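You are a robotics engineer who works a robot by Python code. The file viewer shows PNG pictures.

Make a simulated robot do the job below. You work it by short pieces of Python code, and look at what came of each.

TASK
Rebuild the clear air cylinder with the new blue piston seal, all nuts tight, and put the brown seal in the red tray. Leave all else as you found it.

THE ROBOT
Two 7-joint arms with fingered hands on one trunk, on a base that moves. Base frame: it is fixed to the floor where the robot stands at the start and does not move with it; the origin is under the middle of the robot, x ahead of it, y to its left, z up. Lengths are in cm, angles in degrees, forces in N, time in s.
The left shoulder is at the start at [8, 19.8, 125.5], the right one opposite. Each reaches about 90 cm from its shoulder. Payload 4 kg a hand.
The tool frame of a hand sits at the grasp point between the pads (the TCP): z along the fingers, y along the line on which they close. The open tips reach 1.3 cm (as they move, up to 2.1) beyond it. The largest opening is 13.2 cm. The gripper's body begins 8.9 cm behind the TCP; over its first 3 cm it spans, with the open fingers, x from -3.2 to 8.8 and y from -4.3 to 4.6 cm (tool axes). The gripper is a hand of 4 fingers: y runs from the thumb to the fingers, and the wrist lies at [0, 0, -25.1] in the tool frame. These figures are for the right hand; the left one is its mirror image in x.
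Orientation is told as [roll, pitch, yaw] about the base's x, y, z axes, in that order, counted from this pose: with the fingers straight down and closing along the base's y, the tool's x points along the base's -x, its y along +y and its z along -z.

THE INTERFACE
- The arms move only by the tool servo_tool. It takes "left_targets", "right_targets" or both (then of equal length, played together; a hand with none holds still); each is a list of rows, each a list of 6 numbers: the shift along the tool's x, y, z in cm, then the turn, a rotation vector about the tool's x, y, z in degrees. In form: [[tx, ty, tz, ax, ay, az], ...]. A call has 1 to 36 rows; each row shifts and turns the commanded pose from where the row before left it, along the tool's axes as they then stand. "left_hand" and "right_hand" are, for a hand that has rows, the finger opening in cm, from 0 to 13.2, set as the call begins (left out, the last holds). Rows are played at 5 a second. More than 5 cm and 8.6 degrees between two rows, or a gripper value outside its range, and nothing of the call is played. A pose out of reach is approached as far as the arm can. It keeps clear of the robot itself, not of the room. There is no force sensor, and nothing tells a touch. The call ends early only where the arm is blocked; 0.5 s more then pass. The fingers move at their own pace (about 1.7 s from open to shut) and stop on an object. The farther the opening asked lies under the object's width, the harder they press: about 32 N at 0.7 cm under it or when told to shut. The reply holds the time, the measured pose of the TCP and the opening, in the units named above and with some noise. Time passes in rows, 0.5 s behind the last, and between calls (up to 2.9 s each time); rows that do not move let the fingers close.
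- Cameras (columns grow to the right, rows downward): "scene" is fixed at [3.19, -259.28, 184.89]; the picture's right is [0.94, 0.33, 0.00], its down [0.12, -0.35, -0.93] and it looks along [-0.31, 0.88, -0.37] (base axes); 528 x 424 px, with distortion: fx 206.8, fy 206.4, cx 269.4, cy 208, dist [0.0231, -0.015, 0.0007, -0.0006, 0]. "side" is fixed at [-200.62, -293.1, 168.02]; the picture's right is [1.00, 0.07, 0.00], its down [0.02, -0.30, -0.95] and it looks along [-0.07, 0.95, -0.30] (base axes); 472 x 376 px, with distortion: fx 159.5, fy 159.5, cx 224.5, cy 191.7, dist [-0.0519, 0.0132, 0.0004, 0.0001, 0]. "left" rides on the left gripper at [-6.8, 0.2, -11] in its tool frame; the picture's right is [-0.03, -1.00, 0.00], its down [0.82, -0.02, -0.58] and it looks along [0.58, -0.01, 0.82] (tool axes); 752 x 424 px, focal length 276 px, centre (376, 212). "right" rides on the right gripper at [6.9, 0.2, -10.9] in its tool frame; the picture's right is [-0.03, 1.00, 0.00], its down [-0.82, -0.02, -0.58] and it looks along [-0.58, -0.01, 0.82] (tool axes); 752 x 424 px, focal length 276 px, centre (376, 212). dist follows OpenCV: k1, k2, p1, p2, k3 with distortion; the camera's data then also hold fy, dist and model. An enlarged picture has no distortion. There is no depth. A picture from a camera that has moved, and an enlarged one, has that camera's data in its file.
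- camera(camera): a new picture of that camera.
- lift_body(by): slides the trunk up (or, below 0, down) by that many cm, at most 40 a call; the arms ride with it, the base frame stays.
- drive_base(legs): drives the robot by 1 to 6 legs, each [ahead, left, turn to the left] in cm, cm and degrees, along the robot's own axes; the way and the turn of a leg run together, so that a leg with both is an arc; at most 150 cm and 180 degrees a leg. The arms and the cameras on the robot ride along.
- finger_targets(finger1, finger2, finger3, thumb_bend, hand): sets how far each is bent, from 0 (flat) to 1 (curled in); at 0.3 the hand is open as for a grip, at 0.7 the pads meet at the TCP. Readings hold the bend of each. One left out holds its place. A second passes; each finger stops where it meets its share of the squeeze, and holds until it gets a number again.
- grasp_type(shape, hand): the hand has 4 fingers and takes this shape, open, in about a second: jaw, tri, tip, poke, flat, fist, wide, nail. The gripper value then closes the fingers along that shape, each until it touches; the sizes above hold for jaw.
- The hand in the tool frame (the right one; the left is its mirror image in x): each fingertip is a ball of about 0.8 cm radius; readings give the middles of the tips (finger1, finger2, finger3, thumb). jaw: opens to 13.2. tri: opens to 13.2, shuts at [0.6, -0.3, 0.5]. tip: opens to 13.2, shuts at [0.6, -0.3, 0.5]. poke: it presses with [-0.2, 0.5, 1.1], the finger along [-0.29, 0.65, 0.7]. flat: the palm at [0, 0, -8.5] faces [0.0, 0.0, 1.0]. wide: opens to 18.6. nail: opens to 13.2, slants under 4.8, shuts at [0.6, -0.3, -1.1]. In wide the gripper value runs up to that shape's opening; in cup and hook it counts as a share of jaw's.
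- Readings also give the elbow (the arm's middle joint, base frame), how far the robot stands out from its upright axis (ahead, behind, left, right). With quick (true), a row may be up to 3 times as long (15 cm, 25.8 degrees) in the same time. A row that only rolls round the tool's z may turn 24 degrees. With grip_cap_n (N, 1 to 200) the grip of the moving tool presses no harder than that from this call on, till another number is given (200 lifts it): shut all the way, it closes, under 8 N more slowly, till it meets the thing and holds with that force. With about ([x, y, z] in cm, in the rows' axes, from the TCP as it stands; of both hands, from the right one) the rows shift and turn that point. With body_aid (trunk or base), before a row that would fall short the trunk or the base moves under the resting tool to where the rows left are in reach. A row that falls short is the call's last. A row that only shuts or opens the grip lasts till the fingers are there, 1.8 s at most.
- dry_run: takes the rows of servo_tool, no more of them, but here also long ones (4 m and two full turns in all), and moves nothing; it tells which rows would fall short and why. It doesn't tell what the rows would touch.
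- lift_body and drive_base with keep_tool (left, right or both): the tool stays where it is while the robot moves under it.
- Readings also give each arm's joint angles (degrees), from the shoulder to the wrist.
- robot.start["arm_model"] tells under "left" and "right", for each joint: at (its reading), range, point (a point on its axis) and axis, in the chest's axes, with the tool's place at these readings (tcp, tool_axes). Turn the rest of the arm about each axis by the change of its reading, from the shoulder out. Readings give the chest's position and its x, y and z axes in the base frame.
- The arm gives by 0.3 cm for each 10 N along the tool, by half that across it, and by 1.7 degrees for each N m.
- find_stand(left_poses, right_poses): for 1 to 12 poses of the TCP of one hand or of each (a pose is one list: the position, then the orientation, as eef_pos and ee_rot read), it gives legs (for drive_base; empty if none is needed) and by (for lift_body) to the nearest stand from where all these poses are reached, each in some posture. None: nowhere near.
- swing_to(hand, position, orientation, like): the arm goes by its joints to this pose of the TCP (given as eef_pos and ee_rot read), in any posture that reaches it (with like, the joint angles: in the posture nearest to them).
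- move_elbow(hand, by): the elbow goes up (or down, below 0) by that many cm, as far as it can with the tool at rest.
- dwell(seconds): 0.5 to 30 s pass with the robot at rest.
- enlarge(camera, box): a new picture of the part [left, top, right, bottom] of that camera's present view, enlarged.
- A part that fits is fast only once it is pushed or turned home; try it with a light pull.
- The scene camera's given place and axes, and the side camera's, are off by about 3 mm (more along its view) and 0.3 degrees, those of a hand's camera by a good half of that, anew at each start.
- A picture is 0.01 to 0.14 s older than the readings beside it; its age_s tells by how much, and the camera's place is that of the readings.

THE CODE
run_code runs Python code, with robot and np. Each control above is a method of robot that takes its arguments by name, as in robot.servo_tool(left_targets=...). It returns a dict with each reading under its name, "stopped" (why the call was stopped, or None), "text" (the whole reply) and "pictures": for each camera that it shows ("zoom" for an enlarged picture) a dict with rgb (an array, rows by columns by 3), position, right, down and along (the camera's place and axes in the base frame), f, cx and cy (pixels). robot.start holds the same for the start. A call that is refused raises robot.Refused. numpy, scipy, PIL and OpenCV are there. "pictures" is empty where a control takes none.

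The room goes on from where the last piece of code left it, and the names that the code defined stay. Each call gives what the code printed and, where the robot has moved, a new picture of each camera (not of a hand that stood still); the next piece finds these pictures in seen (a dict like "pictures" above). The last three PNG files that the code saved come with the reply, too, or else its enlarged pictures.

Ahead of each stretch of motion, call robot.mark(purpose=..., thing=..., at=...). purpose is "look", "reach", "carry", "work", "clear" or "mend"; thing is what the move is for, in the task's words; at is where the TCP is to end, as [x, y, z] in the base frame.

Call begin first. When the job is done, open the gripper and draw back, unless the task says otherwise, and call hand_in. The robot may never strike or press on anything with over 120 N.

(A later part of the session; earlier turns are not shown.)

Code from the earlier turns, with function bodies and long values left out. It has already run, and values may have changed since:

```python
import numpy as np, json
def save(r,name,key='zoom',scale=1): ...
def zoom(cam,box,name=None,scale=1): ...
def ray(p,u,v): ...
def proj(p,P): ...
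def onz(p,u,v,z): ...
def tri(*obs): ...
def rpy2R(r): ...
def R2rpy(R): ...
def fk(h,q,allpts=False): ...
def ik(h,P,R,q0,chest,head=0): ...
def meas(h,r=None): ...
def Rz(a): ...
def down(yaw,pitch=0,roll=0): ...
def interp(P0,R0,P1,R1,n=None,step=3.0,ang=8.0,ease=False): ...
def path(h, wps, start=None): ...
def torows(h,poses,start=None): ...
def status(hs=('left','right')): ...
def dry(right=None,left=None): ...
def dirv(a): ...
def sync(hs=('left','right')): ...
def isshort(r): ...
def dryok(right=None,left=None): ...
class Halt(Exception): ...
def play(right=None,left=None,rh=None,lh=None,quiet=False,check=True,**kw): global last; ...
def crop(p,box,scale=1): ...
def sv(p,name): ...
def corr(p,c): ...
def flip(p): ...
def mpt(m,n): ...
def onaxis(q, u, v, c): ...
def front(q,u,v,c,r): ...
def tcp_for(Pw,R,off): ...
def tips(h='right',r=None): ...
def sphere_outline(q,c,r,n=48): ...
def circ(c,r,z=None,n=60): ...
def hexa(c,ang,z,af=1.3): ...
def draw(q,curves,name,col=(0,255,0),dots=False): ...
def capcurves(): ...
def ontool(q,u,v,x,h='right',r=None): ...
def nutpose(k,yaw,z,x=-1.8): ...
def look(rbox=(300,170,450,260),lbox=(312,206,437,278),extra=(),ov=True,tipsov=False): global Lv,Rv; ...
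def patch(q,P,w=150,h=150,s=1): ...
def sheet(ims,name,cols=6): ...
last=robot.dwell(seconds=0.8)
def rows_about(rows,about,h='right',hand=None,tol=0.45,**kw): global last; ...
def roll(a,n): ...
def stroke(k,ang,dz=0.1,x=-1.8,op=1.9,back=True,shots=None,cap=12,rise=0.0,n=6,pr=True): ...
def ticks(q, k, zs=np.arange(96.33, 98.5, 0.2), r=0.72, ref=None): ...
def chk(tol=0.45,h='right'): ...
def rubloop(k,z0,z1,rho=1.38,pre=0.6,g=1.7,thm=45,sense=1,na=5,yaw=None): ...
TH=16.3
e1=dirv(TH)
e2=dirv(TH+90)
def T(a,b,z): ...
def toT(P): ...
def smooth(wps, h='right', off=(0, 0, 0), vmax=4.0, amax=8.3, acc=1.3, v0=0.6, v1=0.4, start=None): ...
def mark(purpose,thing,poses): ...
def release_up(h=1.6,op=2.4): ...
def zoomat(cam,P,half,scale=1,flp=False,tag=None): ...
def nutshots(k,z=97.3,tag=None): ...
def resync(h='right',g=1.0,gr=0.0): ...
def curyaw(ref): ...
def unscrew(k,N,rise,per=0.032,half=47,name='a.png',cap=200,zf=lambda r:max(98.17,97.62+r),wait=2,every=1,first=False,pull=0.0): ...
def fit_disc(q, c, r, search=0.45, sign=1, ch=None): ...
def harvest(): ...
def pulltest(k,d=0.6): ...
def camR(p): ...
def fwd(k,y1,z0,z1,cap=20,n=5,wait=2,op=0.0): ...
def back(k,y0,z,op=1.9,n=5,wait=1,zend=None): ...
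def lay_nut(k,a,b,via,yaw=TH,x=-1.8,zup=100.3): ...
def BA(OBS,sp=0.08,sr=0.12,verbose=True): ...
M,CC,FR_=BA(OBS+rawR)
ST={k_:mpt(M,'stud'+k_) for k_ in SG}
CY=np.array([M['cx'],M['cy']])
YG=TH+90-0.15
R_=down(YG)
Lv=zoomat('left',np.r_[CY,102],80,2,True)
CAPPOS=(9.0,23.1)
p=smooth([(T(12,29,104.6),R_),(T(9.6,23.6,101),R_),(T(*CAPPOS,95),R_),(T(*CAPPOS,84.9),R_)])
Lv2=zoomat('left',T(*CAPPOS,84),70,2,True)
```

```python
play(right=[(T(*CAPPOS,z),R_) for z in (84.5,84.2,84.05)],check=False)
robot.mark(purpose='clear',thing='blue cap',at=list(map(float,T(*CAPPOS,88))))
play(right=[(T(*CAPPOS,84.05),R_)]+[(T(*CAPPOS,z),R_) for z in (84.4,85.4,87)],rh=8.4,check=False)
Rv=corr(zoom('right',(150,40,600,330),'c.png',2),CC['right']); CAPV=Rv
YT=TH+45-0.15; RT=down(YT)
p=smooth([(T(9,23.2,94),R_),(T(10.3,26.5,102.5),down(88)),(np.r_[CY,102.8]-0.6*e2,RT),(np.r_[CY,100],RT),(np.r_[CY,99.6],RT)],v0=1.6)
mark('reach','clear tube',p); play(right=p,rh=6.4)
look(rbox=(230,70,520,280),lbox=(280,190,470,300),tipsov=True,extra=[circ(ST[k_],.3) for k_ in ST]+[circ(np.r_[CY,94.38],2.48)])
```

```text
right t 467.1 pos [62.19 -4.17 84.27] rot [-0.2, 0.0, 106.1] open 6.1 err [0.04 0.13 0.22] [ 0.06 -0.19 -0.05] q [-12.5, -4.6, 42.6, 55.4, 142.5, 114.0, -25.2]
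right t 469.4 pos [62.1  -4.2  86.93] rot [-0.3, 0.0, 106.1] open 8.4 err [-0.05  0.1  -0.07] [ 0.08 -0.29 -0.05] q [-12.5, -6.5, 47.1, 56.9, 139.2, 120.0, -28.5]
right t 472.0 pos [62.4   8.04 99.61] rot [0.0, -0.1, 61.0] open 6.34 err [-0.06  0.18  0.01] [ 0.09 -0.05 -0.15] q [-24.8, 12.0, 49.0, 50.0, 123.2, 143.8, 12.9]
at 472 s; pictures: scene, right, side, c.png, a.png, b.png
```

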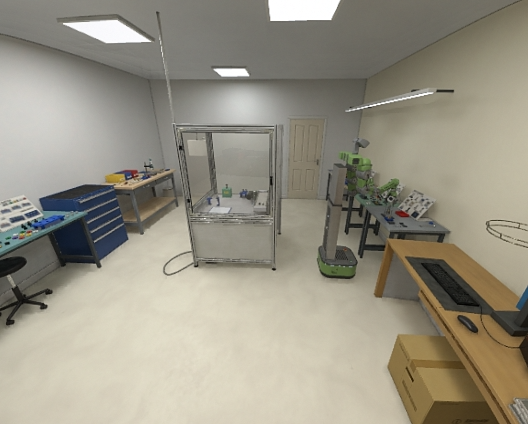

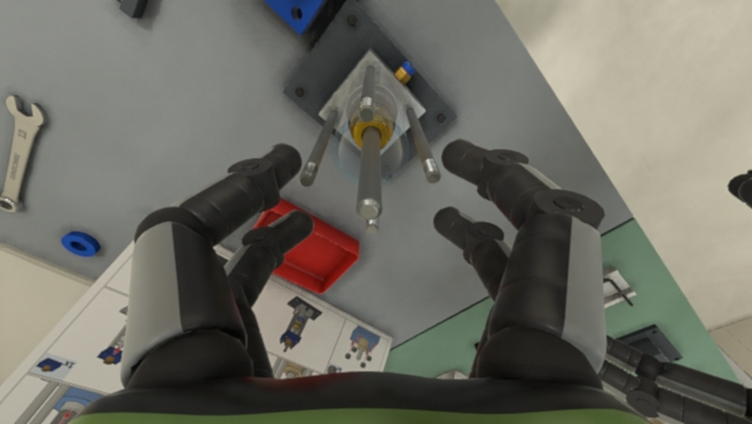

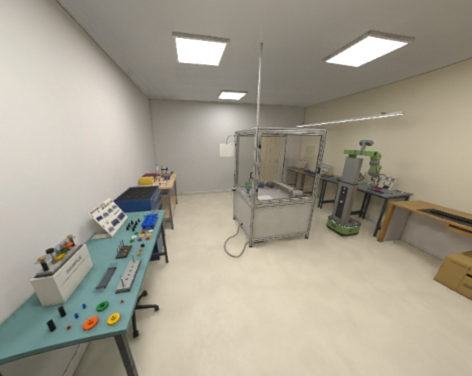

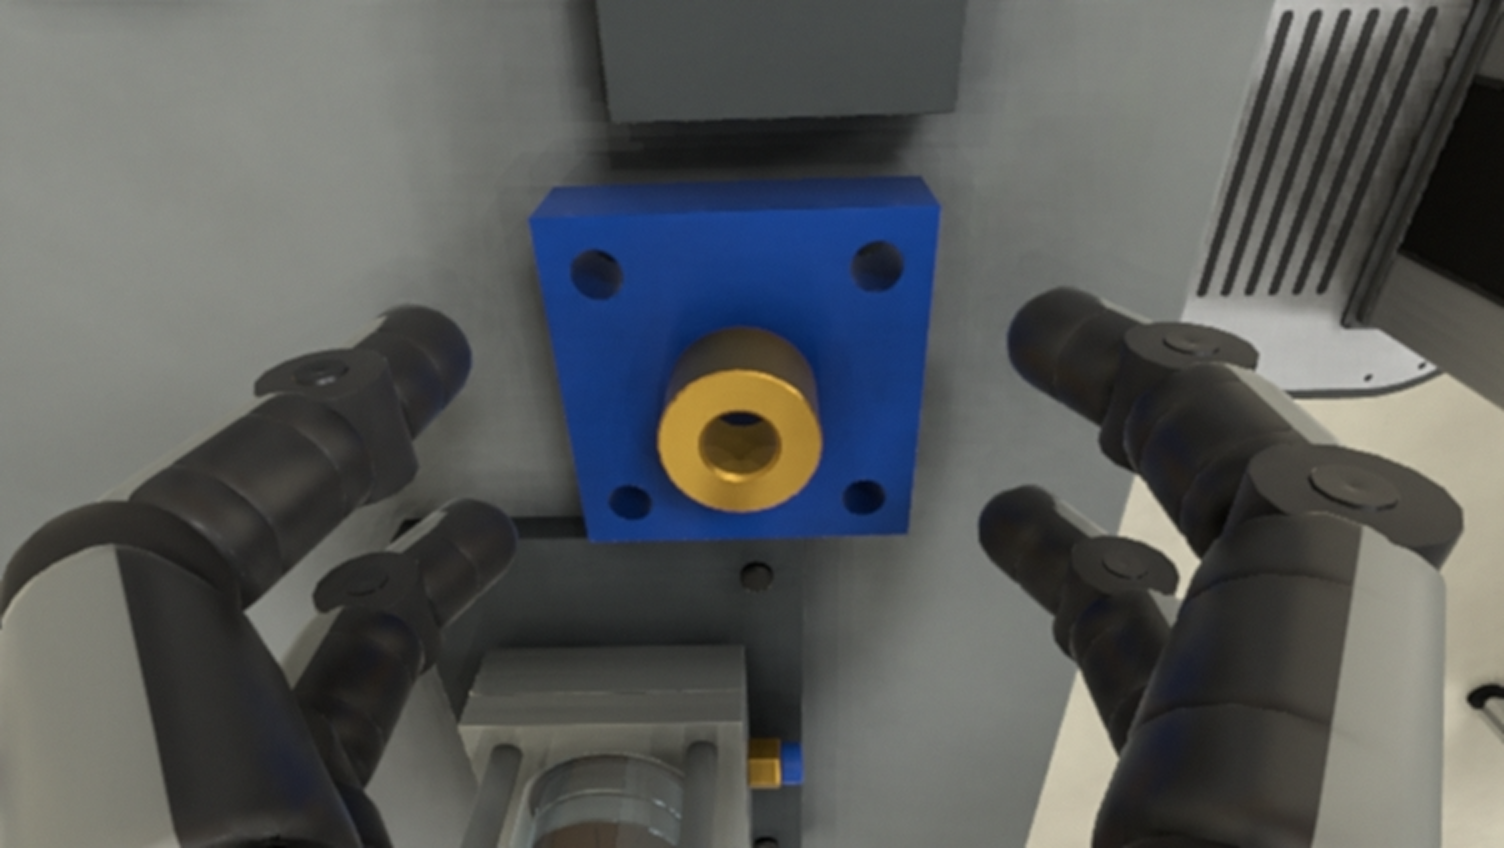

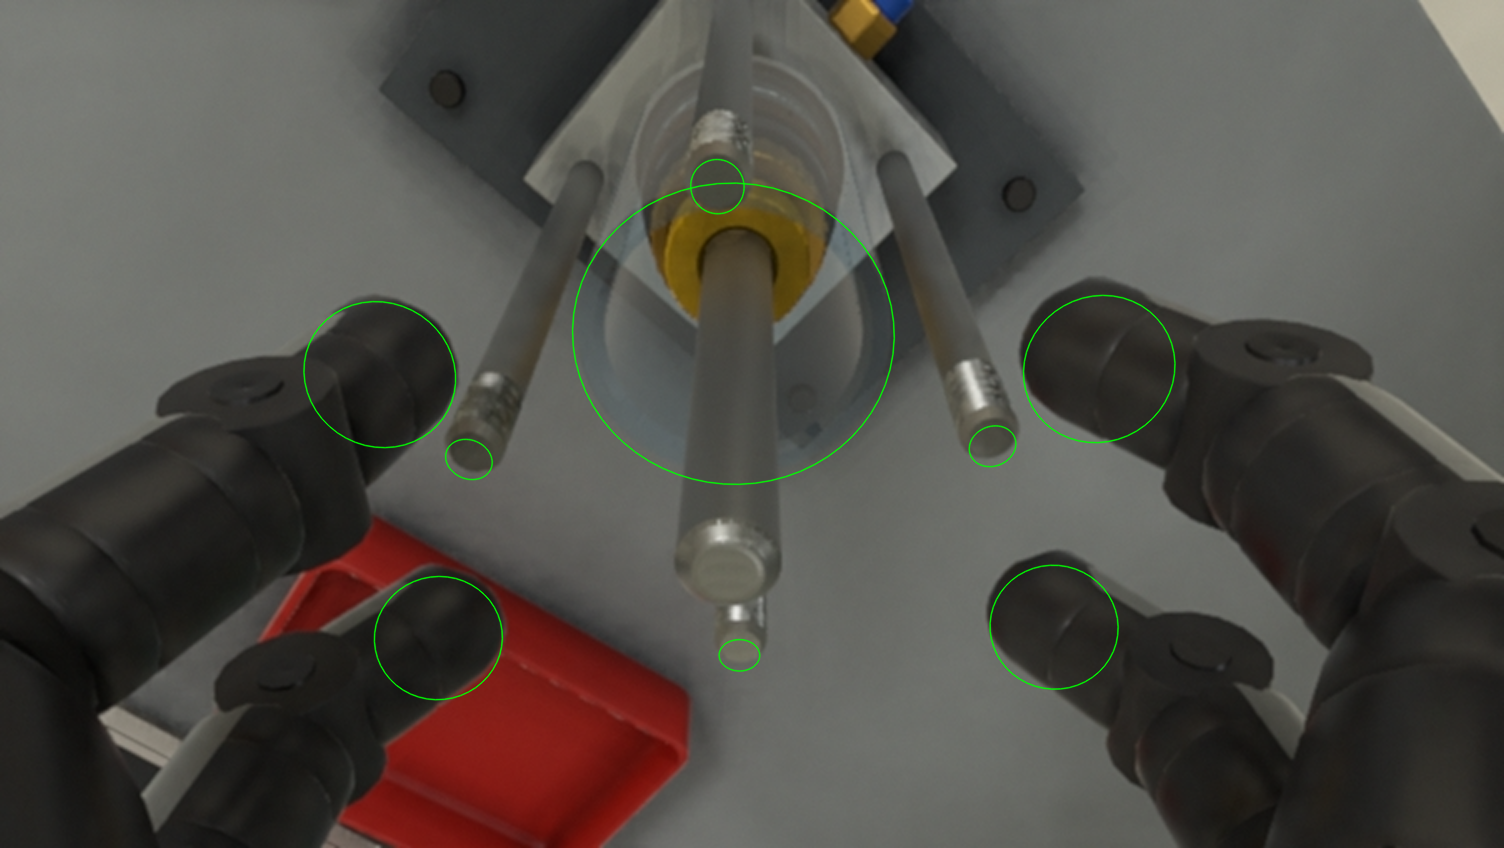

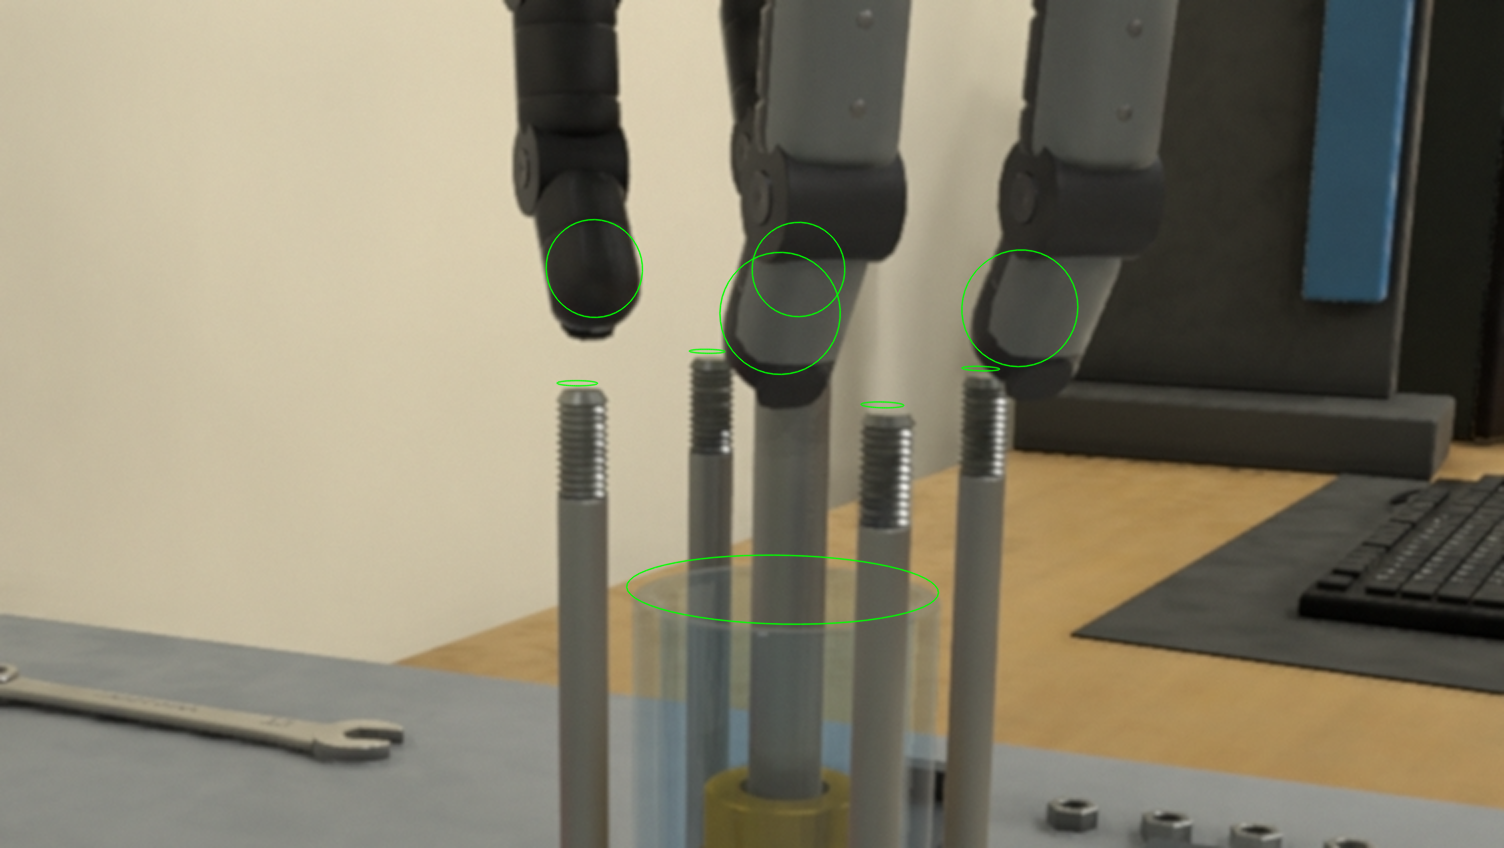

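```python
resync(g=0.6)
p=smooth([(np.r_[CY,93.6],RT)],vmax=1.6); mark('reach','clear tube',p); play(right=p)
play(right=[p[-1]]*3,rh=0.0,check=False,grip_cap_n=24); print(last['right_fingertips'])
TUBEREF=zoom('right',(230,70,520,280),'c.png',2)
robot.mark(purpose='carry',thing='clear tube',at=[float(CY[0]),float(CY[1]),110.3])
play(right=[(np.r_[CY,z],RT) for z in (93.8,94.1,94.5,95.1,95.8)],check=False); print(last['right_fingertips'])
look(rbox=(230,70,520,280),lbox=(260,125,490,280))
```

```text
right t 473.4 pos [62.48  7.89 93.72] rot [0.0, -0.3, 61.1] open 6.34 err [0.02 0.03 0.12] [ 0.26 -0.14 -0.05] q [-24.6, 13.3, 37.9, 53.4, 131.9, 131.7, 21.4]
right t 475.9 pos [62.51  7.88 93.67] rot [0.0, -0.3, 61.1] open 3.21 err [0.05 0.02 0.07] [ 0.26 -0.14 -0.05] q [-24.5, 13.3, 37.8, 53.5, 132.1, 131.6, 21.4]
[[1.82, 2.09, 0.36], [-1.79, 2.26, 0.44], [-1.8, -2.25, 0.34], [2.05, -2.17, 0.36]]
right t 477.4 pos [62.51  7.77 95.92] rot [0.0, -0.3, 61.1] open 3.18 err [ 0.05 -0.09  0.12] [ 0.26 -0.14 -0.05] q [-24.5, 12.6, 41.8, 53.0, 128.6, 136.6, 18.0]
[[1.82, 2.09, 0.36], [-1.79, 2.26, 0.44], [-1.8, -2.25, 0.34], [2.05, -2.17, 0.36]]
at 477 s; pictures: scene, right, side, c.png, a.png, b.png
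```

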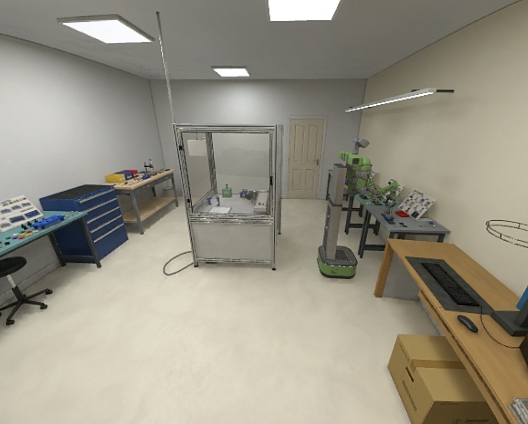

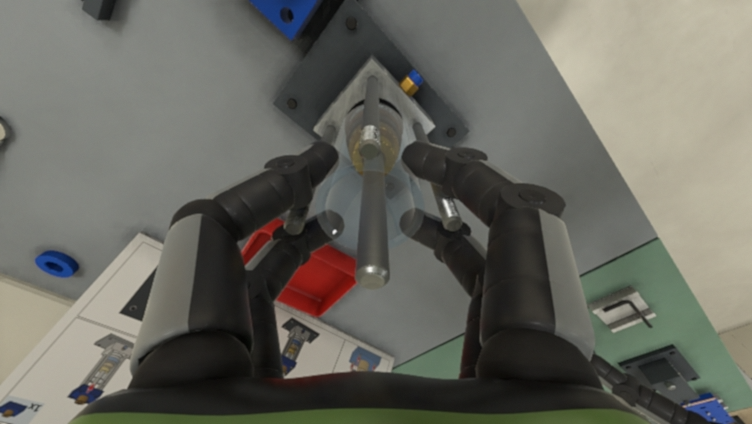

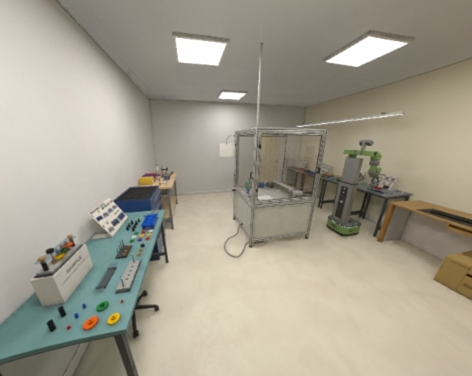

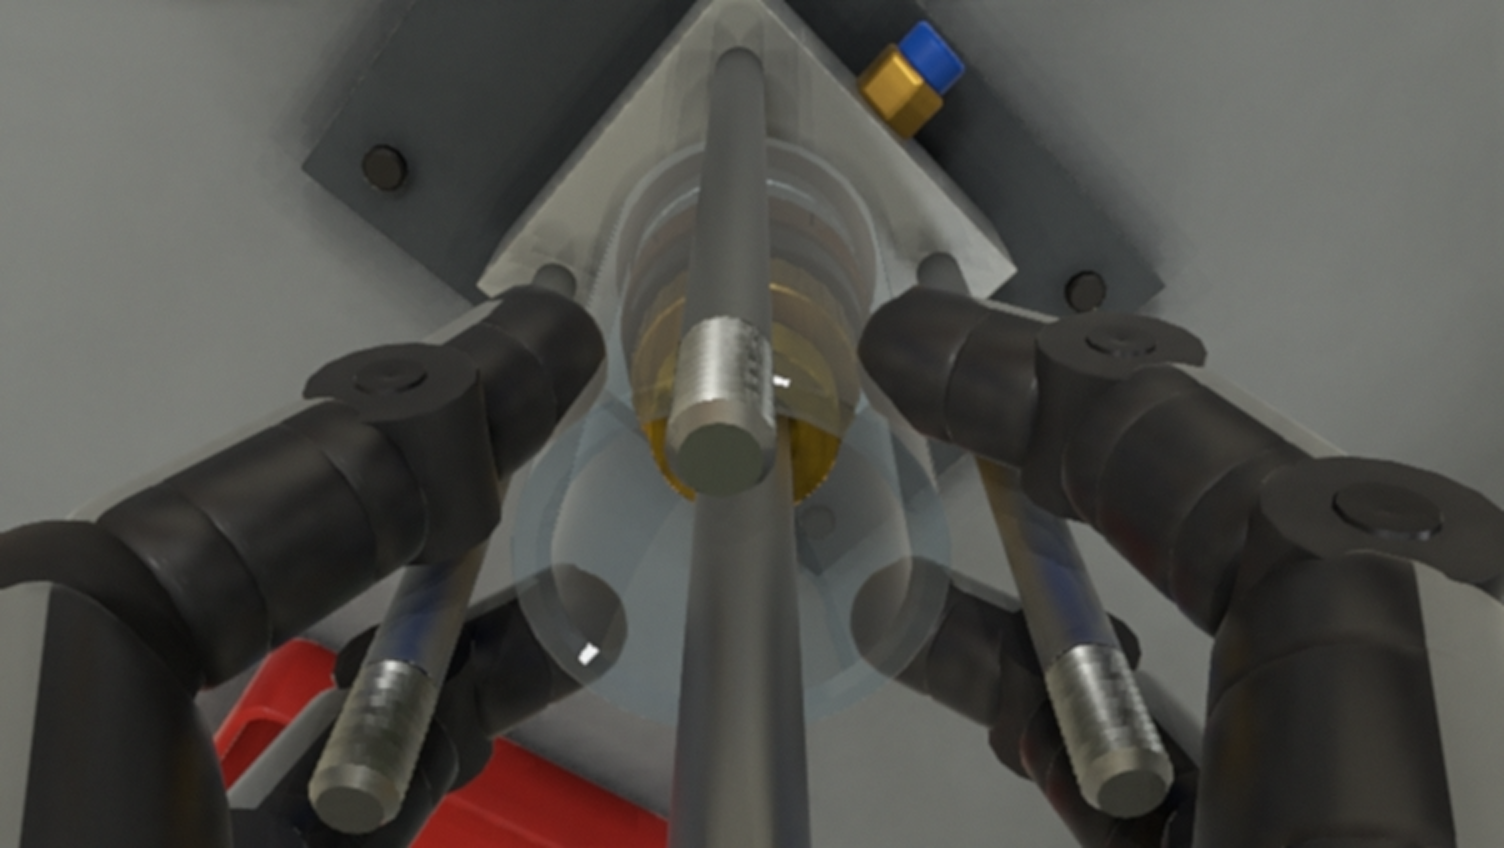

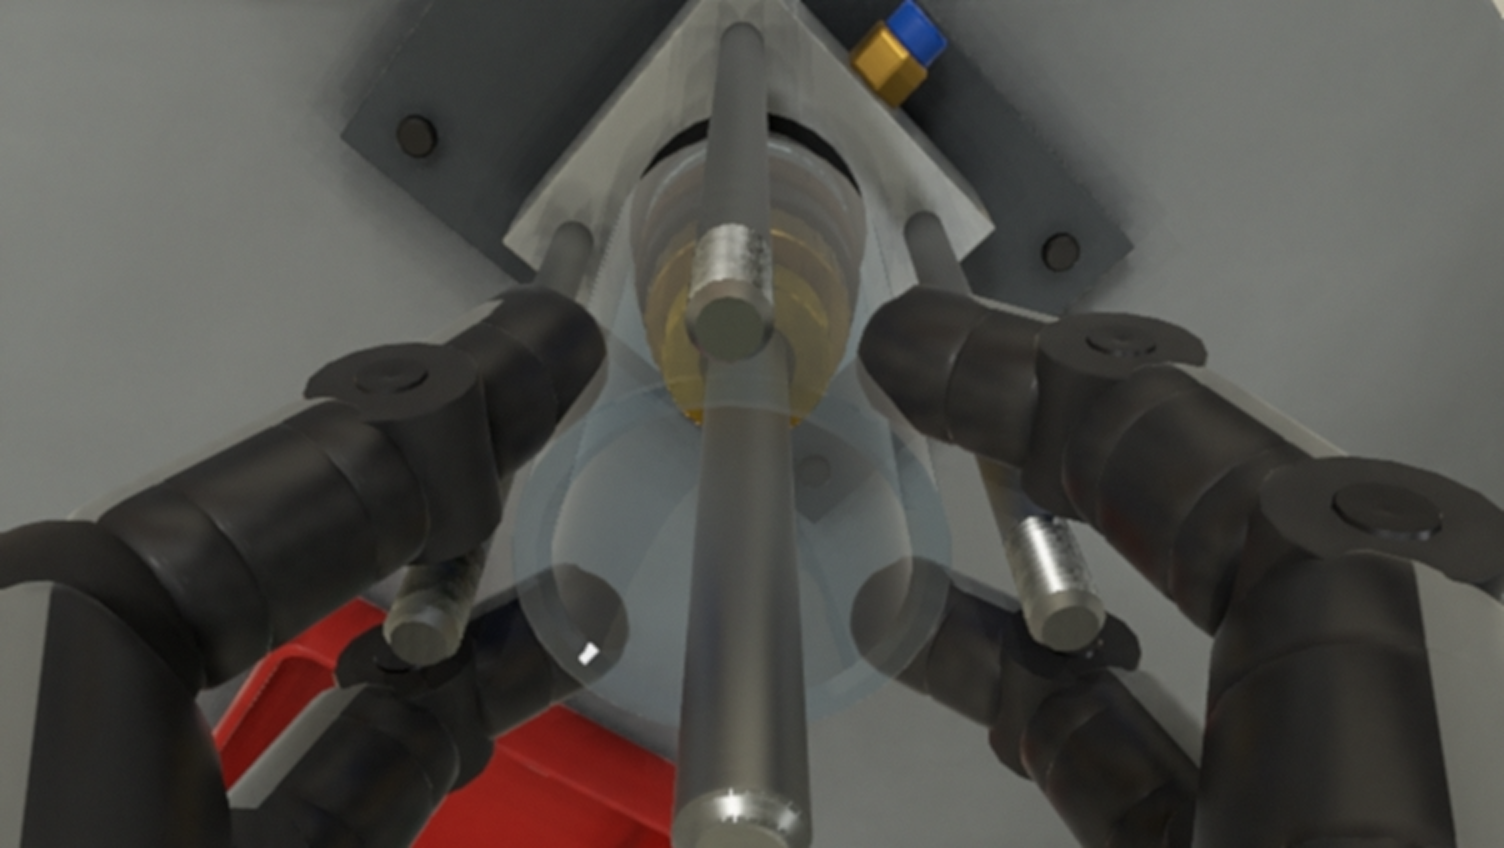

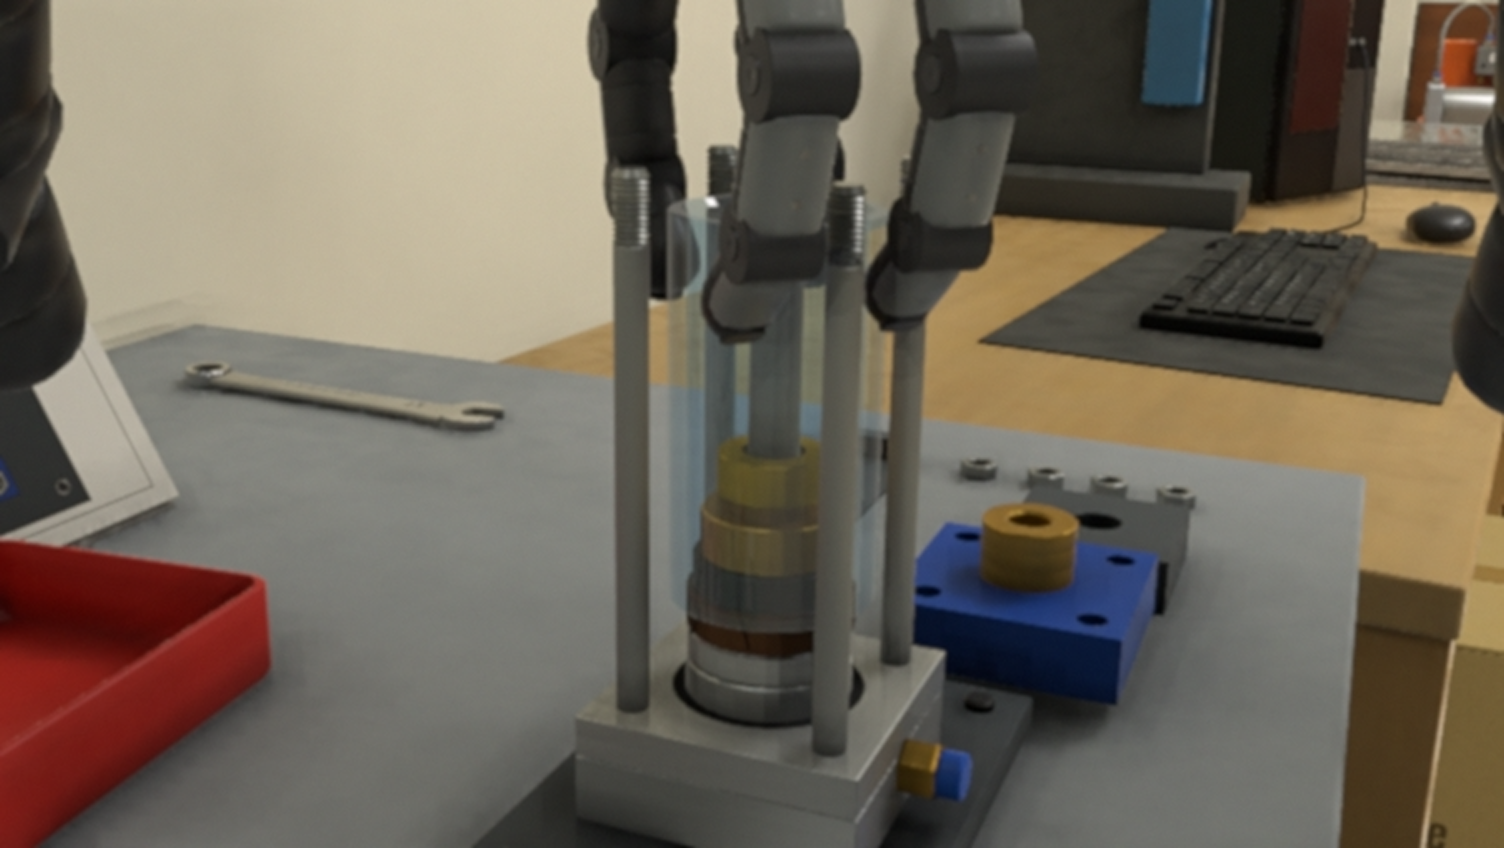

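```python
TUBEPOS=(21.3,22.5)
p=smooth([(np.r_[CY,110.4],RT)],vmax=2.2,v1=1.0)
mark('carry','clear tube',p); play(right=p)
Lv=zoomat('left',np.r_[CY,102],110,2,True); sv(Lv,'c.png')
p=smooth([(T(16,29.5,111.2),RT),(T(20.3,23.6,107),RT),(T(*TUBEPOS,99),RT),(T(*TUBEPOS,90.6),RT)])
p+=[(T(*TUBEPOS,z),RT) for z in (90.35,90.15)]
mark('carry','clear tube',p); play(right=p)
Rv=corr(zoom('right',(150,0,600,330),'a.png',2),CC['right'])
Lv2=zoomat('left',T(*TUBEPOS,86),90,2,True); draw(Lv2,[circ(T(*TUBEPOS,81.65),2.48)],'b.png')
```

```text
right t 479.5 pos [ 62.52   7.85 110.4 ] rot [0.0, -0.3, 61.1] open 3.18 err [ 0.06 -0.01  0.  ] [ 0.26 -0.14 -0.05] q [-24.6, 11.9, 78.2, 24.1, 117.6, 150.7, 7.1]
right t 482.8 pos [74.24 -1.31 90.25] rot [0.0, -0.3, 61.1] open 3.26 err [0.11 0.12 0.1 ] [ 0.26 -0.14 -0.05] q [-9.0, 27.5, 31.2, 32.1, 144.6, 110.1, 18.3]
at 483 s; pictures: scene, right, side, c.png, a.png, b.png
```

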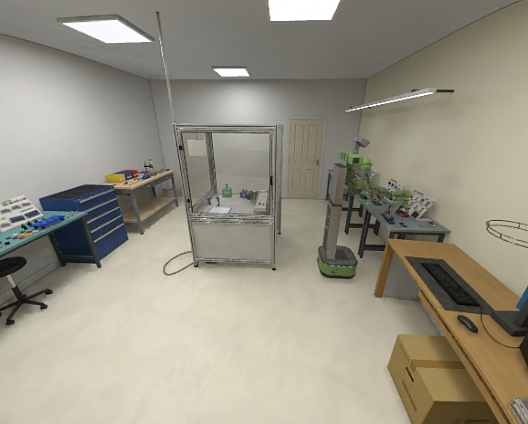

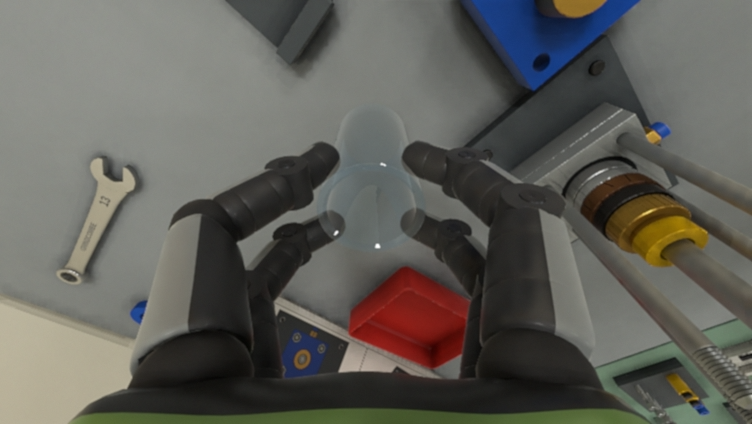

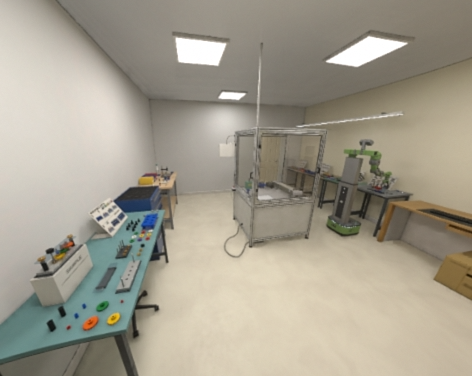

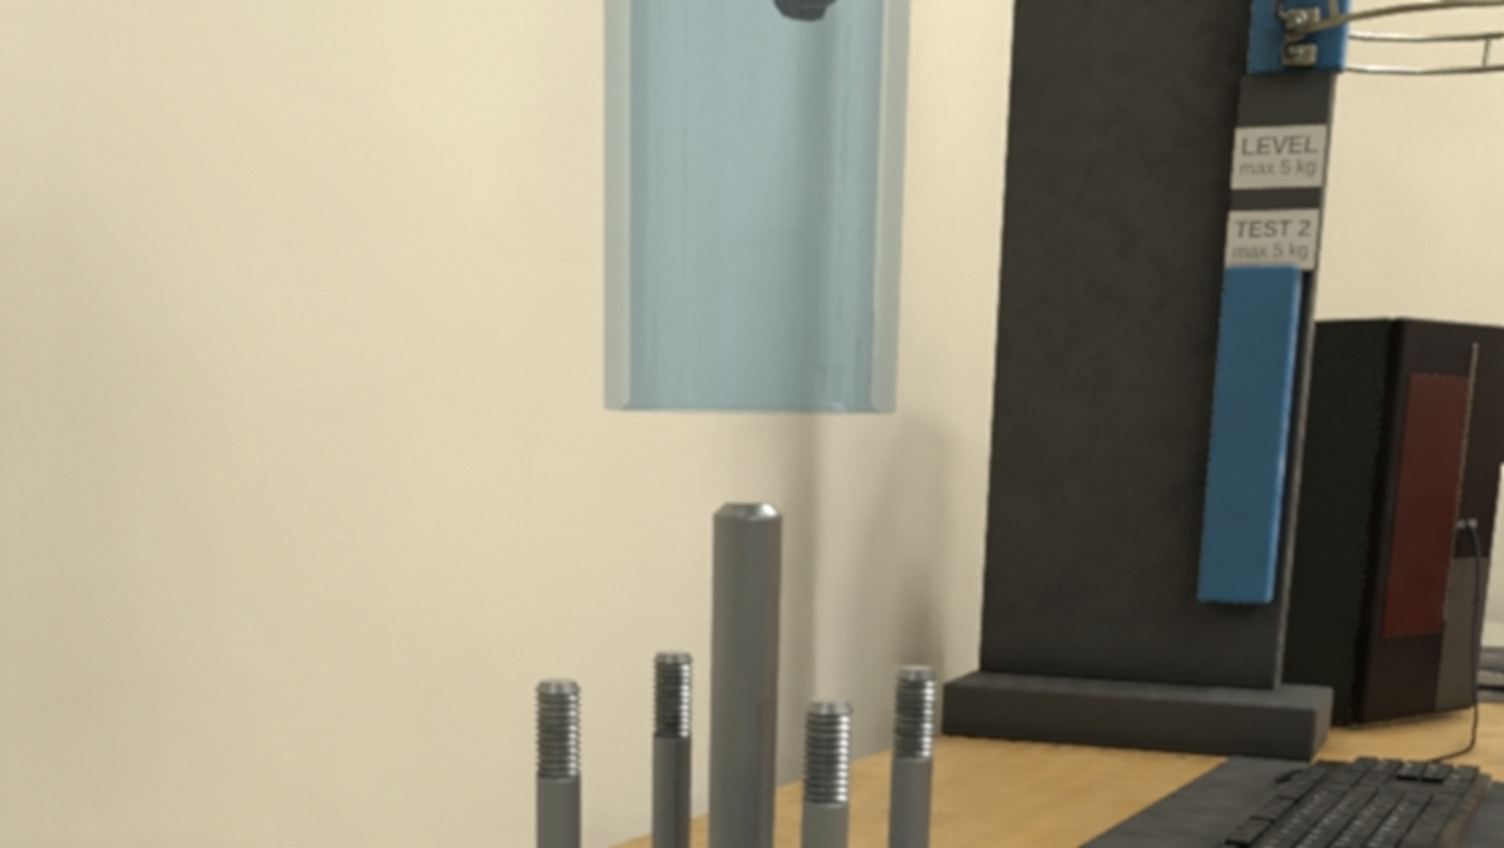

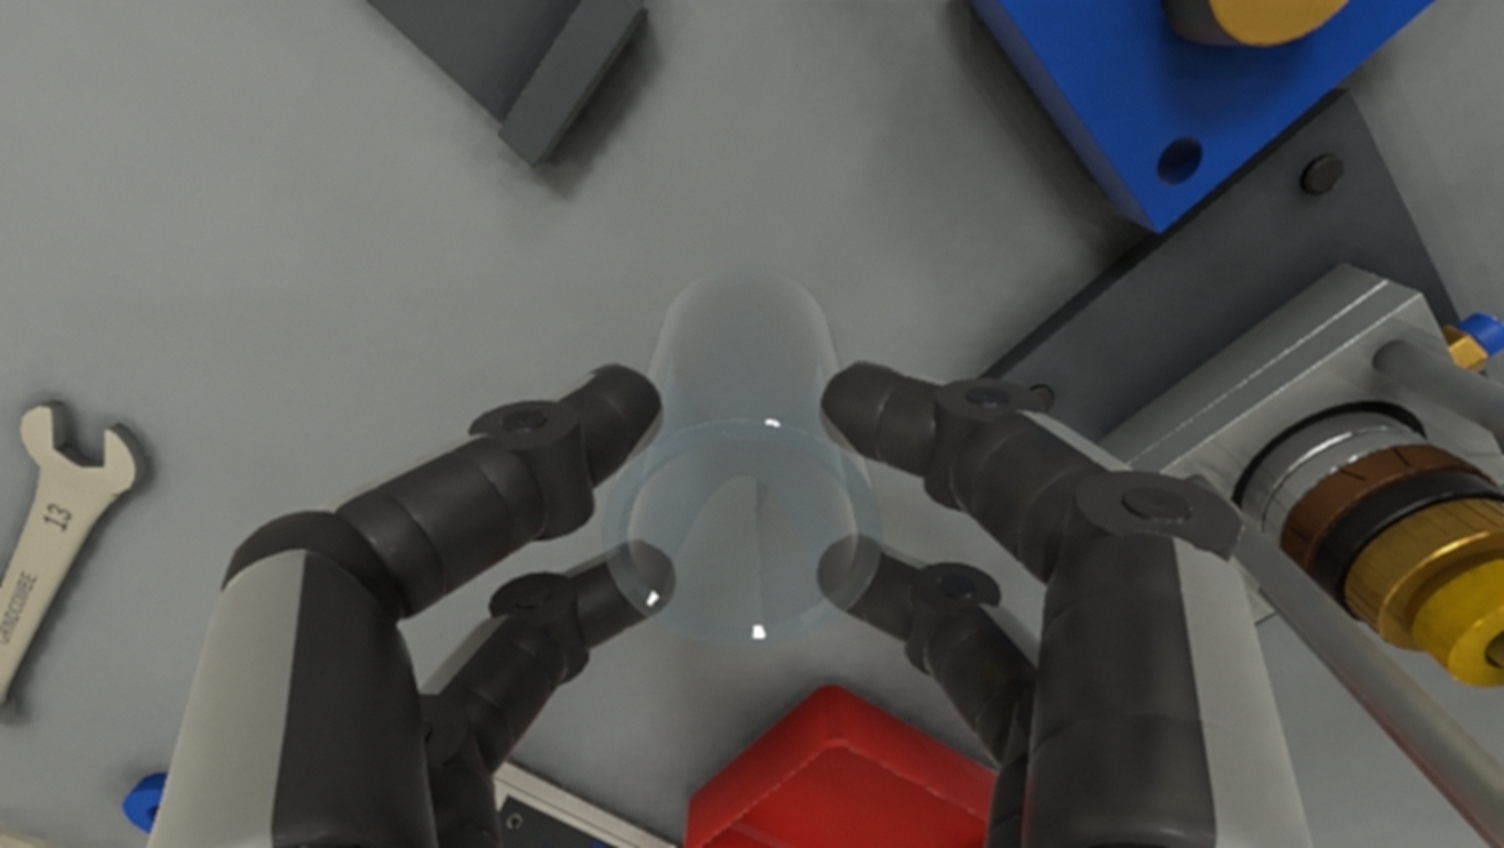

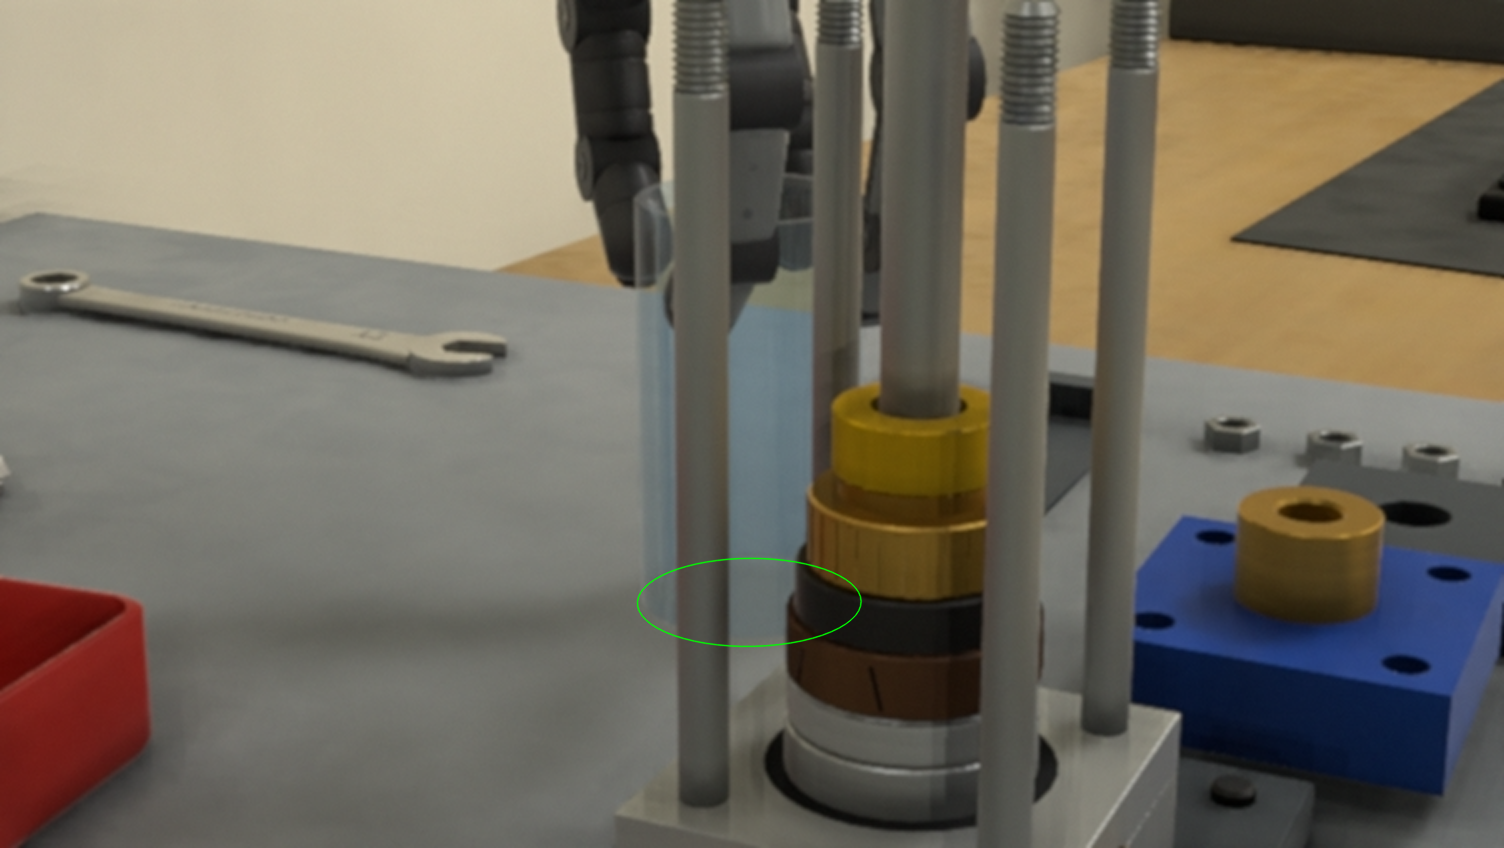

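```python
play(right=[(T(*TUBEPOS,z),RT) for z in (90.0,89.9)],check=False)
robot.mark(purpose='clear',thing='clear tube',at=list(map(float,T(*TUBEPOS,95))))
play(right=[(T(*TUBEPOS,89.9),RT)]+[(T(*TUBEPOS,z),RT) for z in (90.2,91,92.5,94.5)],rh=6.4,check=False)
TUBEV=corr(zoom('right',(150,0,600,330),'a.png',2),CC['right'])
chest=np.array(last['chest position']); print(chest)
def iktest(h,P,R,q0=None):
    q,e=ik(h,P,R,np.array(last[h+'_joint angles']) if q0 is None else q0,chest,16.1); return q,e
for al in (30,52):
  for z in (88,103):
    R=down(TH,-al); q,e=iktest('right',tcp_for(np.r_[CY,z],R,[1.8,0,.75]),R); print('right front',al,z,q,round(e,2))
    R=down(TH+90,al); q,e=iktest('left',tcp_for(np.r_[CY,z],R,[-1.8,0,.75]),R); print('left side',al,z,q,round(e,2))
  for ab in ((7,47),(14,48),(7,54)):
    R=down(TH+15,-al); q,e=iktest('right',tcp_for(T(*ab,82.6),R,[1.8,0,.75]),R); print('right table',al,ab,q,round(e,2))
    R=down(TH+90,al); q,e=iktest('left',tcp_for(T(*ab,82.6),R,[-1.8,0,.75]),R); print('left table',al,ab,q,round(e,2))
for yw in (60,196,330):
    R=down(yw); q,e=iktest('left',tcp_for(np.r_[CY,100.3],R,[1.8,0,0]),R); print('left spin',yw,q,round(e,2))
print(last['left_joint angles'])
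```

```text
right t 483.7 pos [74.25 -1.39 89.99] rot [0.0, -0.3, 61.1] open 3.26 err [0.12 0.04 0.09] [ 0.26 -0.14 -0.05] q [-9.0, 27.5, 30.9, 32.1, 144.8, 109.7, 18.5]
right t 486.2 pos [74.23 -1.42 94.46] rot [0.0, -0.4, 61.1] open 6.37 err [ 0.1   0.01 -0.04] [ 0.35 -0.19 -0.05] q [-9.0, 24.7, 38.7, 33.4, 139.9, 118.9, 13.7]
[ 11.7   -7.64 139.28]
right front 30 88 [-31.19  -6.32  33.25  73.5  138.41  89.01  95.48] 0.0
left side 30 88 [-10.79  27.19 -12.11  89.   164.   122.53 -26.28] 2.31
right front 30 103 [-31.16  -5.07  46.2   82.6  124.05 120.14  74.57] 0.0
left side 30 103 [ -9.49  32.74  -9.22 102.46 145.14 157.39 -40.84] 0.0
right table 30 (7, 47) [-46.31  -0.36  27.58  63.24 141.89  76.91 103.04] 0.0
left table 30 (7, 47) [  6.23  16.03 -12.12  93.4  164.   125.74 -46.14] 1.5
right table 30 (14, 48) [-41.01  14.01  22.29  49.63 146.21  69.78 101.07] 0.0
left table 30 (14, 48) [  5.82  28.33 -12.11  77.99 164.   122.02 -45.3 ] 2.88
right table 30 (7, 54) [-52.29  12.95  22.17  51.46 139.52  74.65 111.46] 0.0
left table 30 (7, 54) [ 16.56  21.15 -18.42  91.77 163.73 127.85 -57.61] 0.0
right front 52 88 [-38.26 -14.26  24.61  82.94 126.11  63.65 122.  ] 0.0
left side 52 88 [ -0.83  28.44 -12.1   89.42 164.   143.35 -46.44] 10.93
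right front 52 103 [-38.23 -15.42  35.6   98.96 123.18  90.73  96.81] 0.0
left side 52 103 [ -0.11  32.67 -12.1  102.28 164.   157.06 -42.52] 4.97
right table 52 (7, 47) [-53.08  -7.17  19.    71.69 123.97  54.37 132.66] 0.0
left table 52 (7, 47) [ 19.11  21.1  -12.1   82.51 164.   147.82 -72.86] 7.1
right table 52 (14, 48) [-45.95   4.33  16.06  60.93 129.41  46.97 128.99] 0.0
left table 52 (14, 48) [ 16.68  31.51 -12.1   71.59 164.   143.56 -69.16] 9.41
right table 52 (7, 54) [-59.05   5.39  15.8   59.86 118.51  57.16 139.9 ] 0.0
left table 52 (7, 54) [ 27.27  24.74 -12.11  73.91 164.   147.07 -81.08] 4.41
left spin 60 [-20.8   46.69 -26.    97.89 105.75 164.   -99.58] 0.79
left spin 196 [-23.53  42.21 -26.   103.67 105.76 164.    39.15] 2.1
left spin 330 [ -24.18   48.42  -26.     92.74  118.04  150.17 -172.  ] 2.58
[25.7, 11.3, -12.0, 119.4, 161.6, 150.9, -46.0]
at 486 s; pictures: scene, right, side, a.png
```

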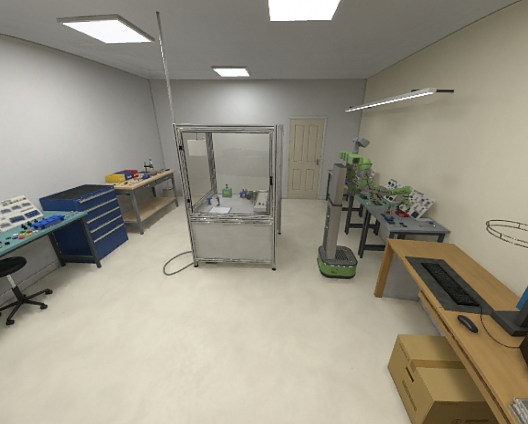

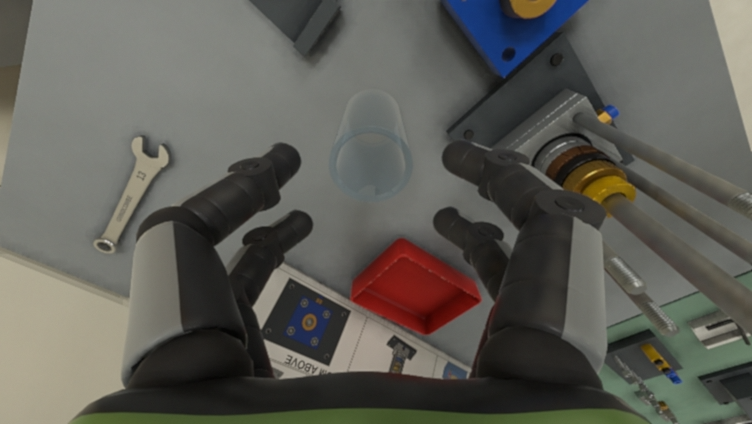

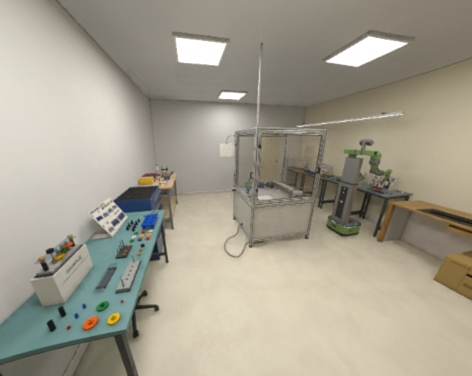

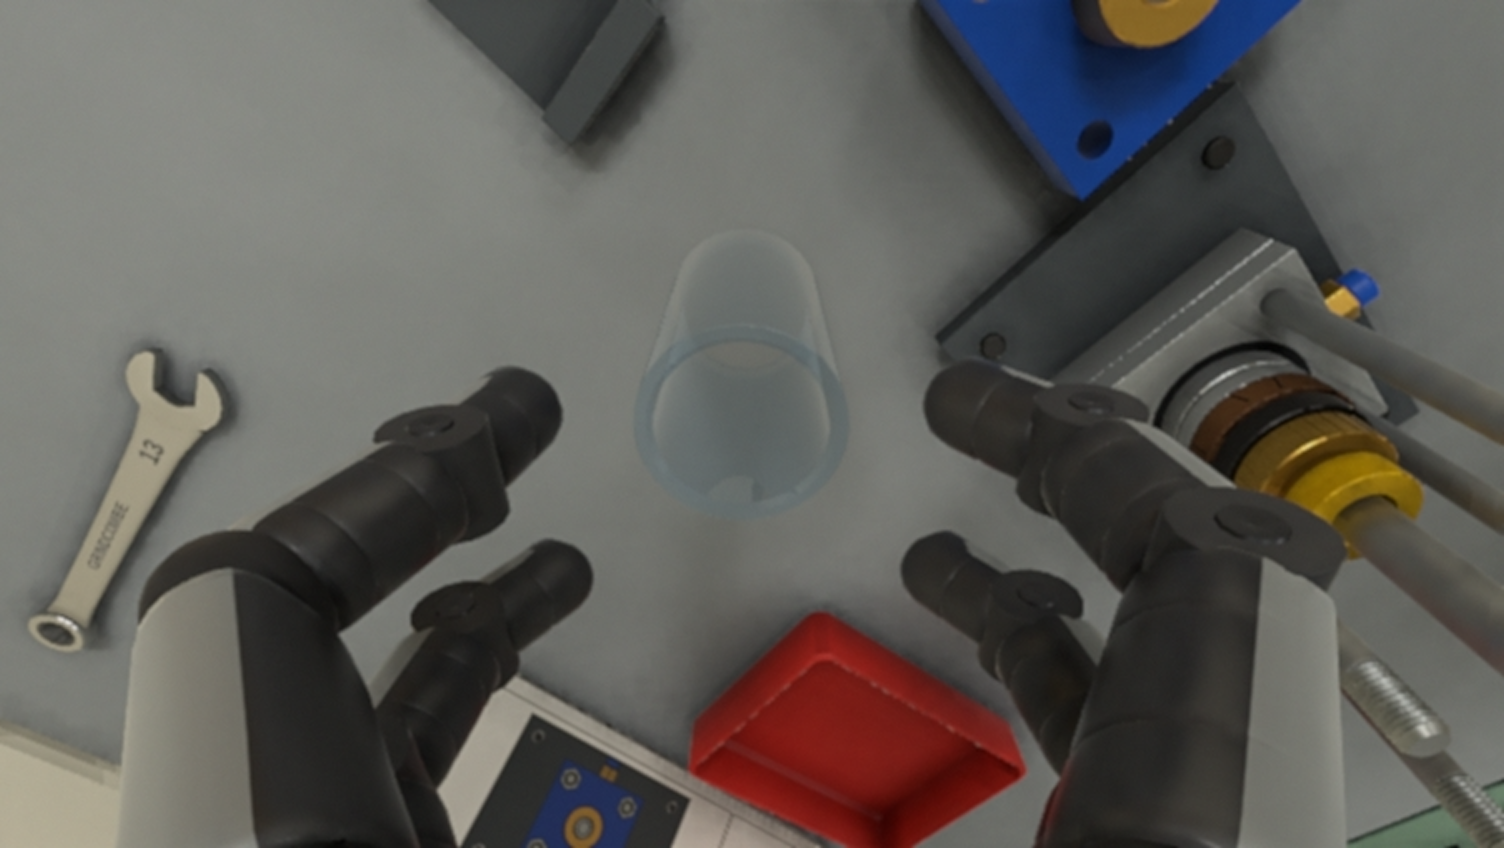

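```python
TH2=M['th']; RO=np.array([1.8,0,0.75])
def rR(al,yaw=None): return down(TH2 if yaw is None else yaw,-al)
def rpose(P,al,yaw=None): R=rR(al,yaw); return tcp_for(P,R,RO),R
def C3(z,da=0,db=0): return np.r_[CY,z]+da*e1+db*e2
aC,bC,_=toT(C3(0)); print(aC,bC)
p=smooth([(T(11,21.5,97),down(45,-12)),(T(2,27,97),down(25,-25)),(T(3.2,bC,96),rR(30)),(C3(93.5,-4.6),rR(30))],off=RO)
RL2=down(131,40); PL2=np.r_[CY,99]+28.5*dirv(131)
pl=smooth([(PL2,RL2)],h='left',vmax=1.2)
print(len(p),len(pl))
mark('reach','yellow ring',p); play(right=p,left=pl,rh=7.0)
def look2(Pr,hr=110,hl=75,extra=(),tipsov=False):
    global Rv,Lv
    Rv=zoomat('right',Pr,hr,2); Lv=zoomat('left',Pr,hl,2,True)
    for nm,q in (('a.png',Rv),('b.png',Lv)):
        cs=list(extra)
        if tipsov: cs+=[sphere_outline(q,t+meas('right')[1][:,2]*0.25,.8) for t in tips()]
        draw(q,cs,nm)
look2(C3(91),150,85,extra=[circ(C3(91.2),1.3),circ(C3(89.8),1.7)],tipsov=True)
Sx=zoom('scene',[366,182,406,220],'c.png',2)
```

```text
12.709326314396664 34.68359890425553
13 8
right t 489.3 pos [59.26  6.84 95.04] rot [0.1, -29.8, 16.1] open 6.89 err [ 0.07 -0.05 -0.01] [0.03 0.22 0.03] q [-35.1, -10.2, 28.7, 90.0, 132.4, 100.3, 92.3]
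left t 489.3 pos [43.7  29.37 99.11] rot [-0.2, 39.8, 130.9] open 13.2 err [-0.07  0.    0.11] [0.25 0.02 0.03] q [39.5, 6.8, -8.9, 117.9, 149.5, 165.1, -68.6]
at 489 s; pictures: scene, right, left, side, a.png, b.png, c.png
```

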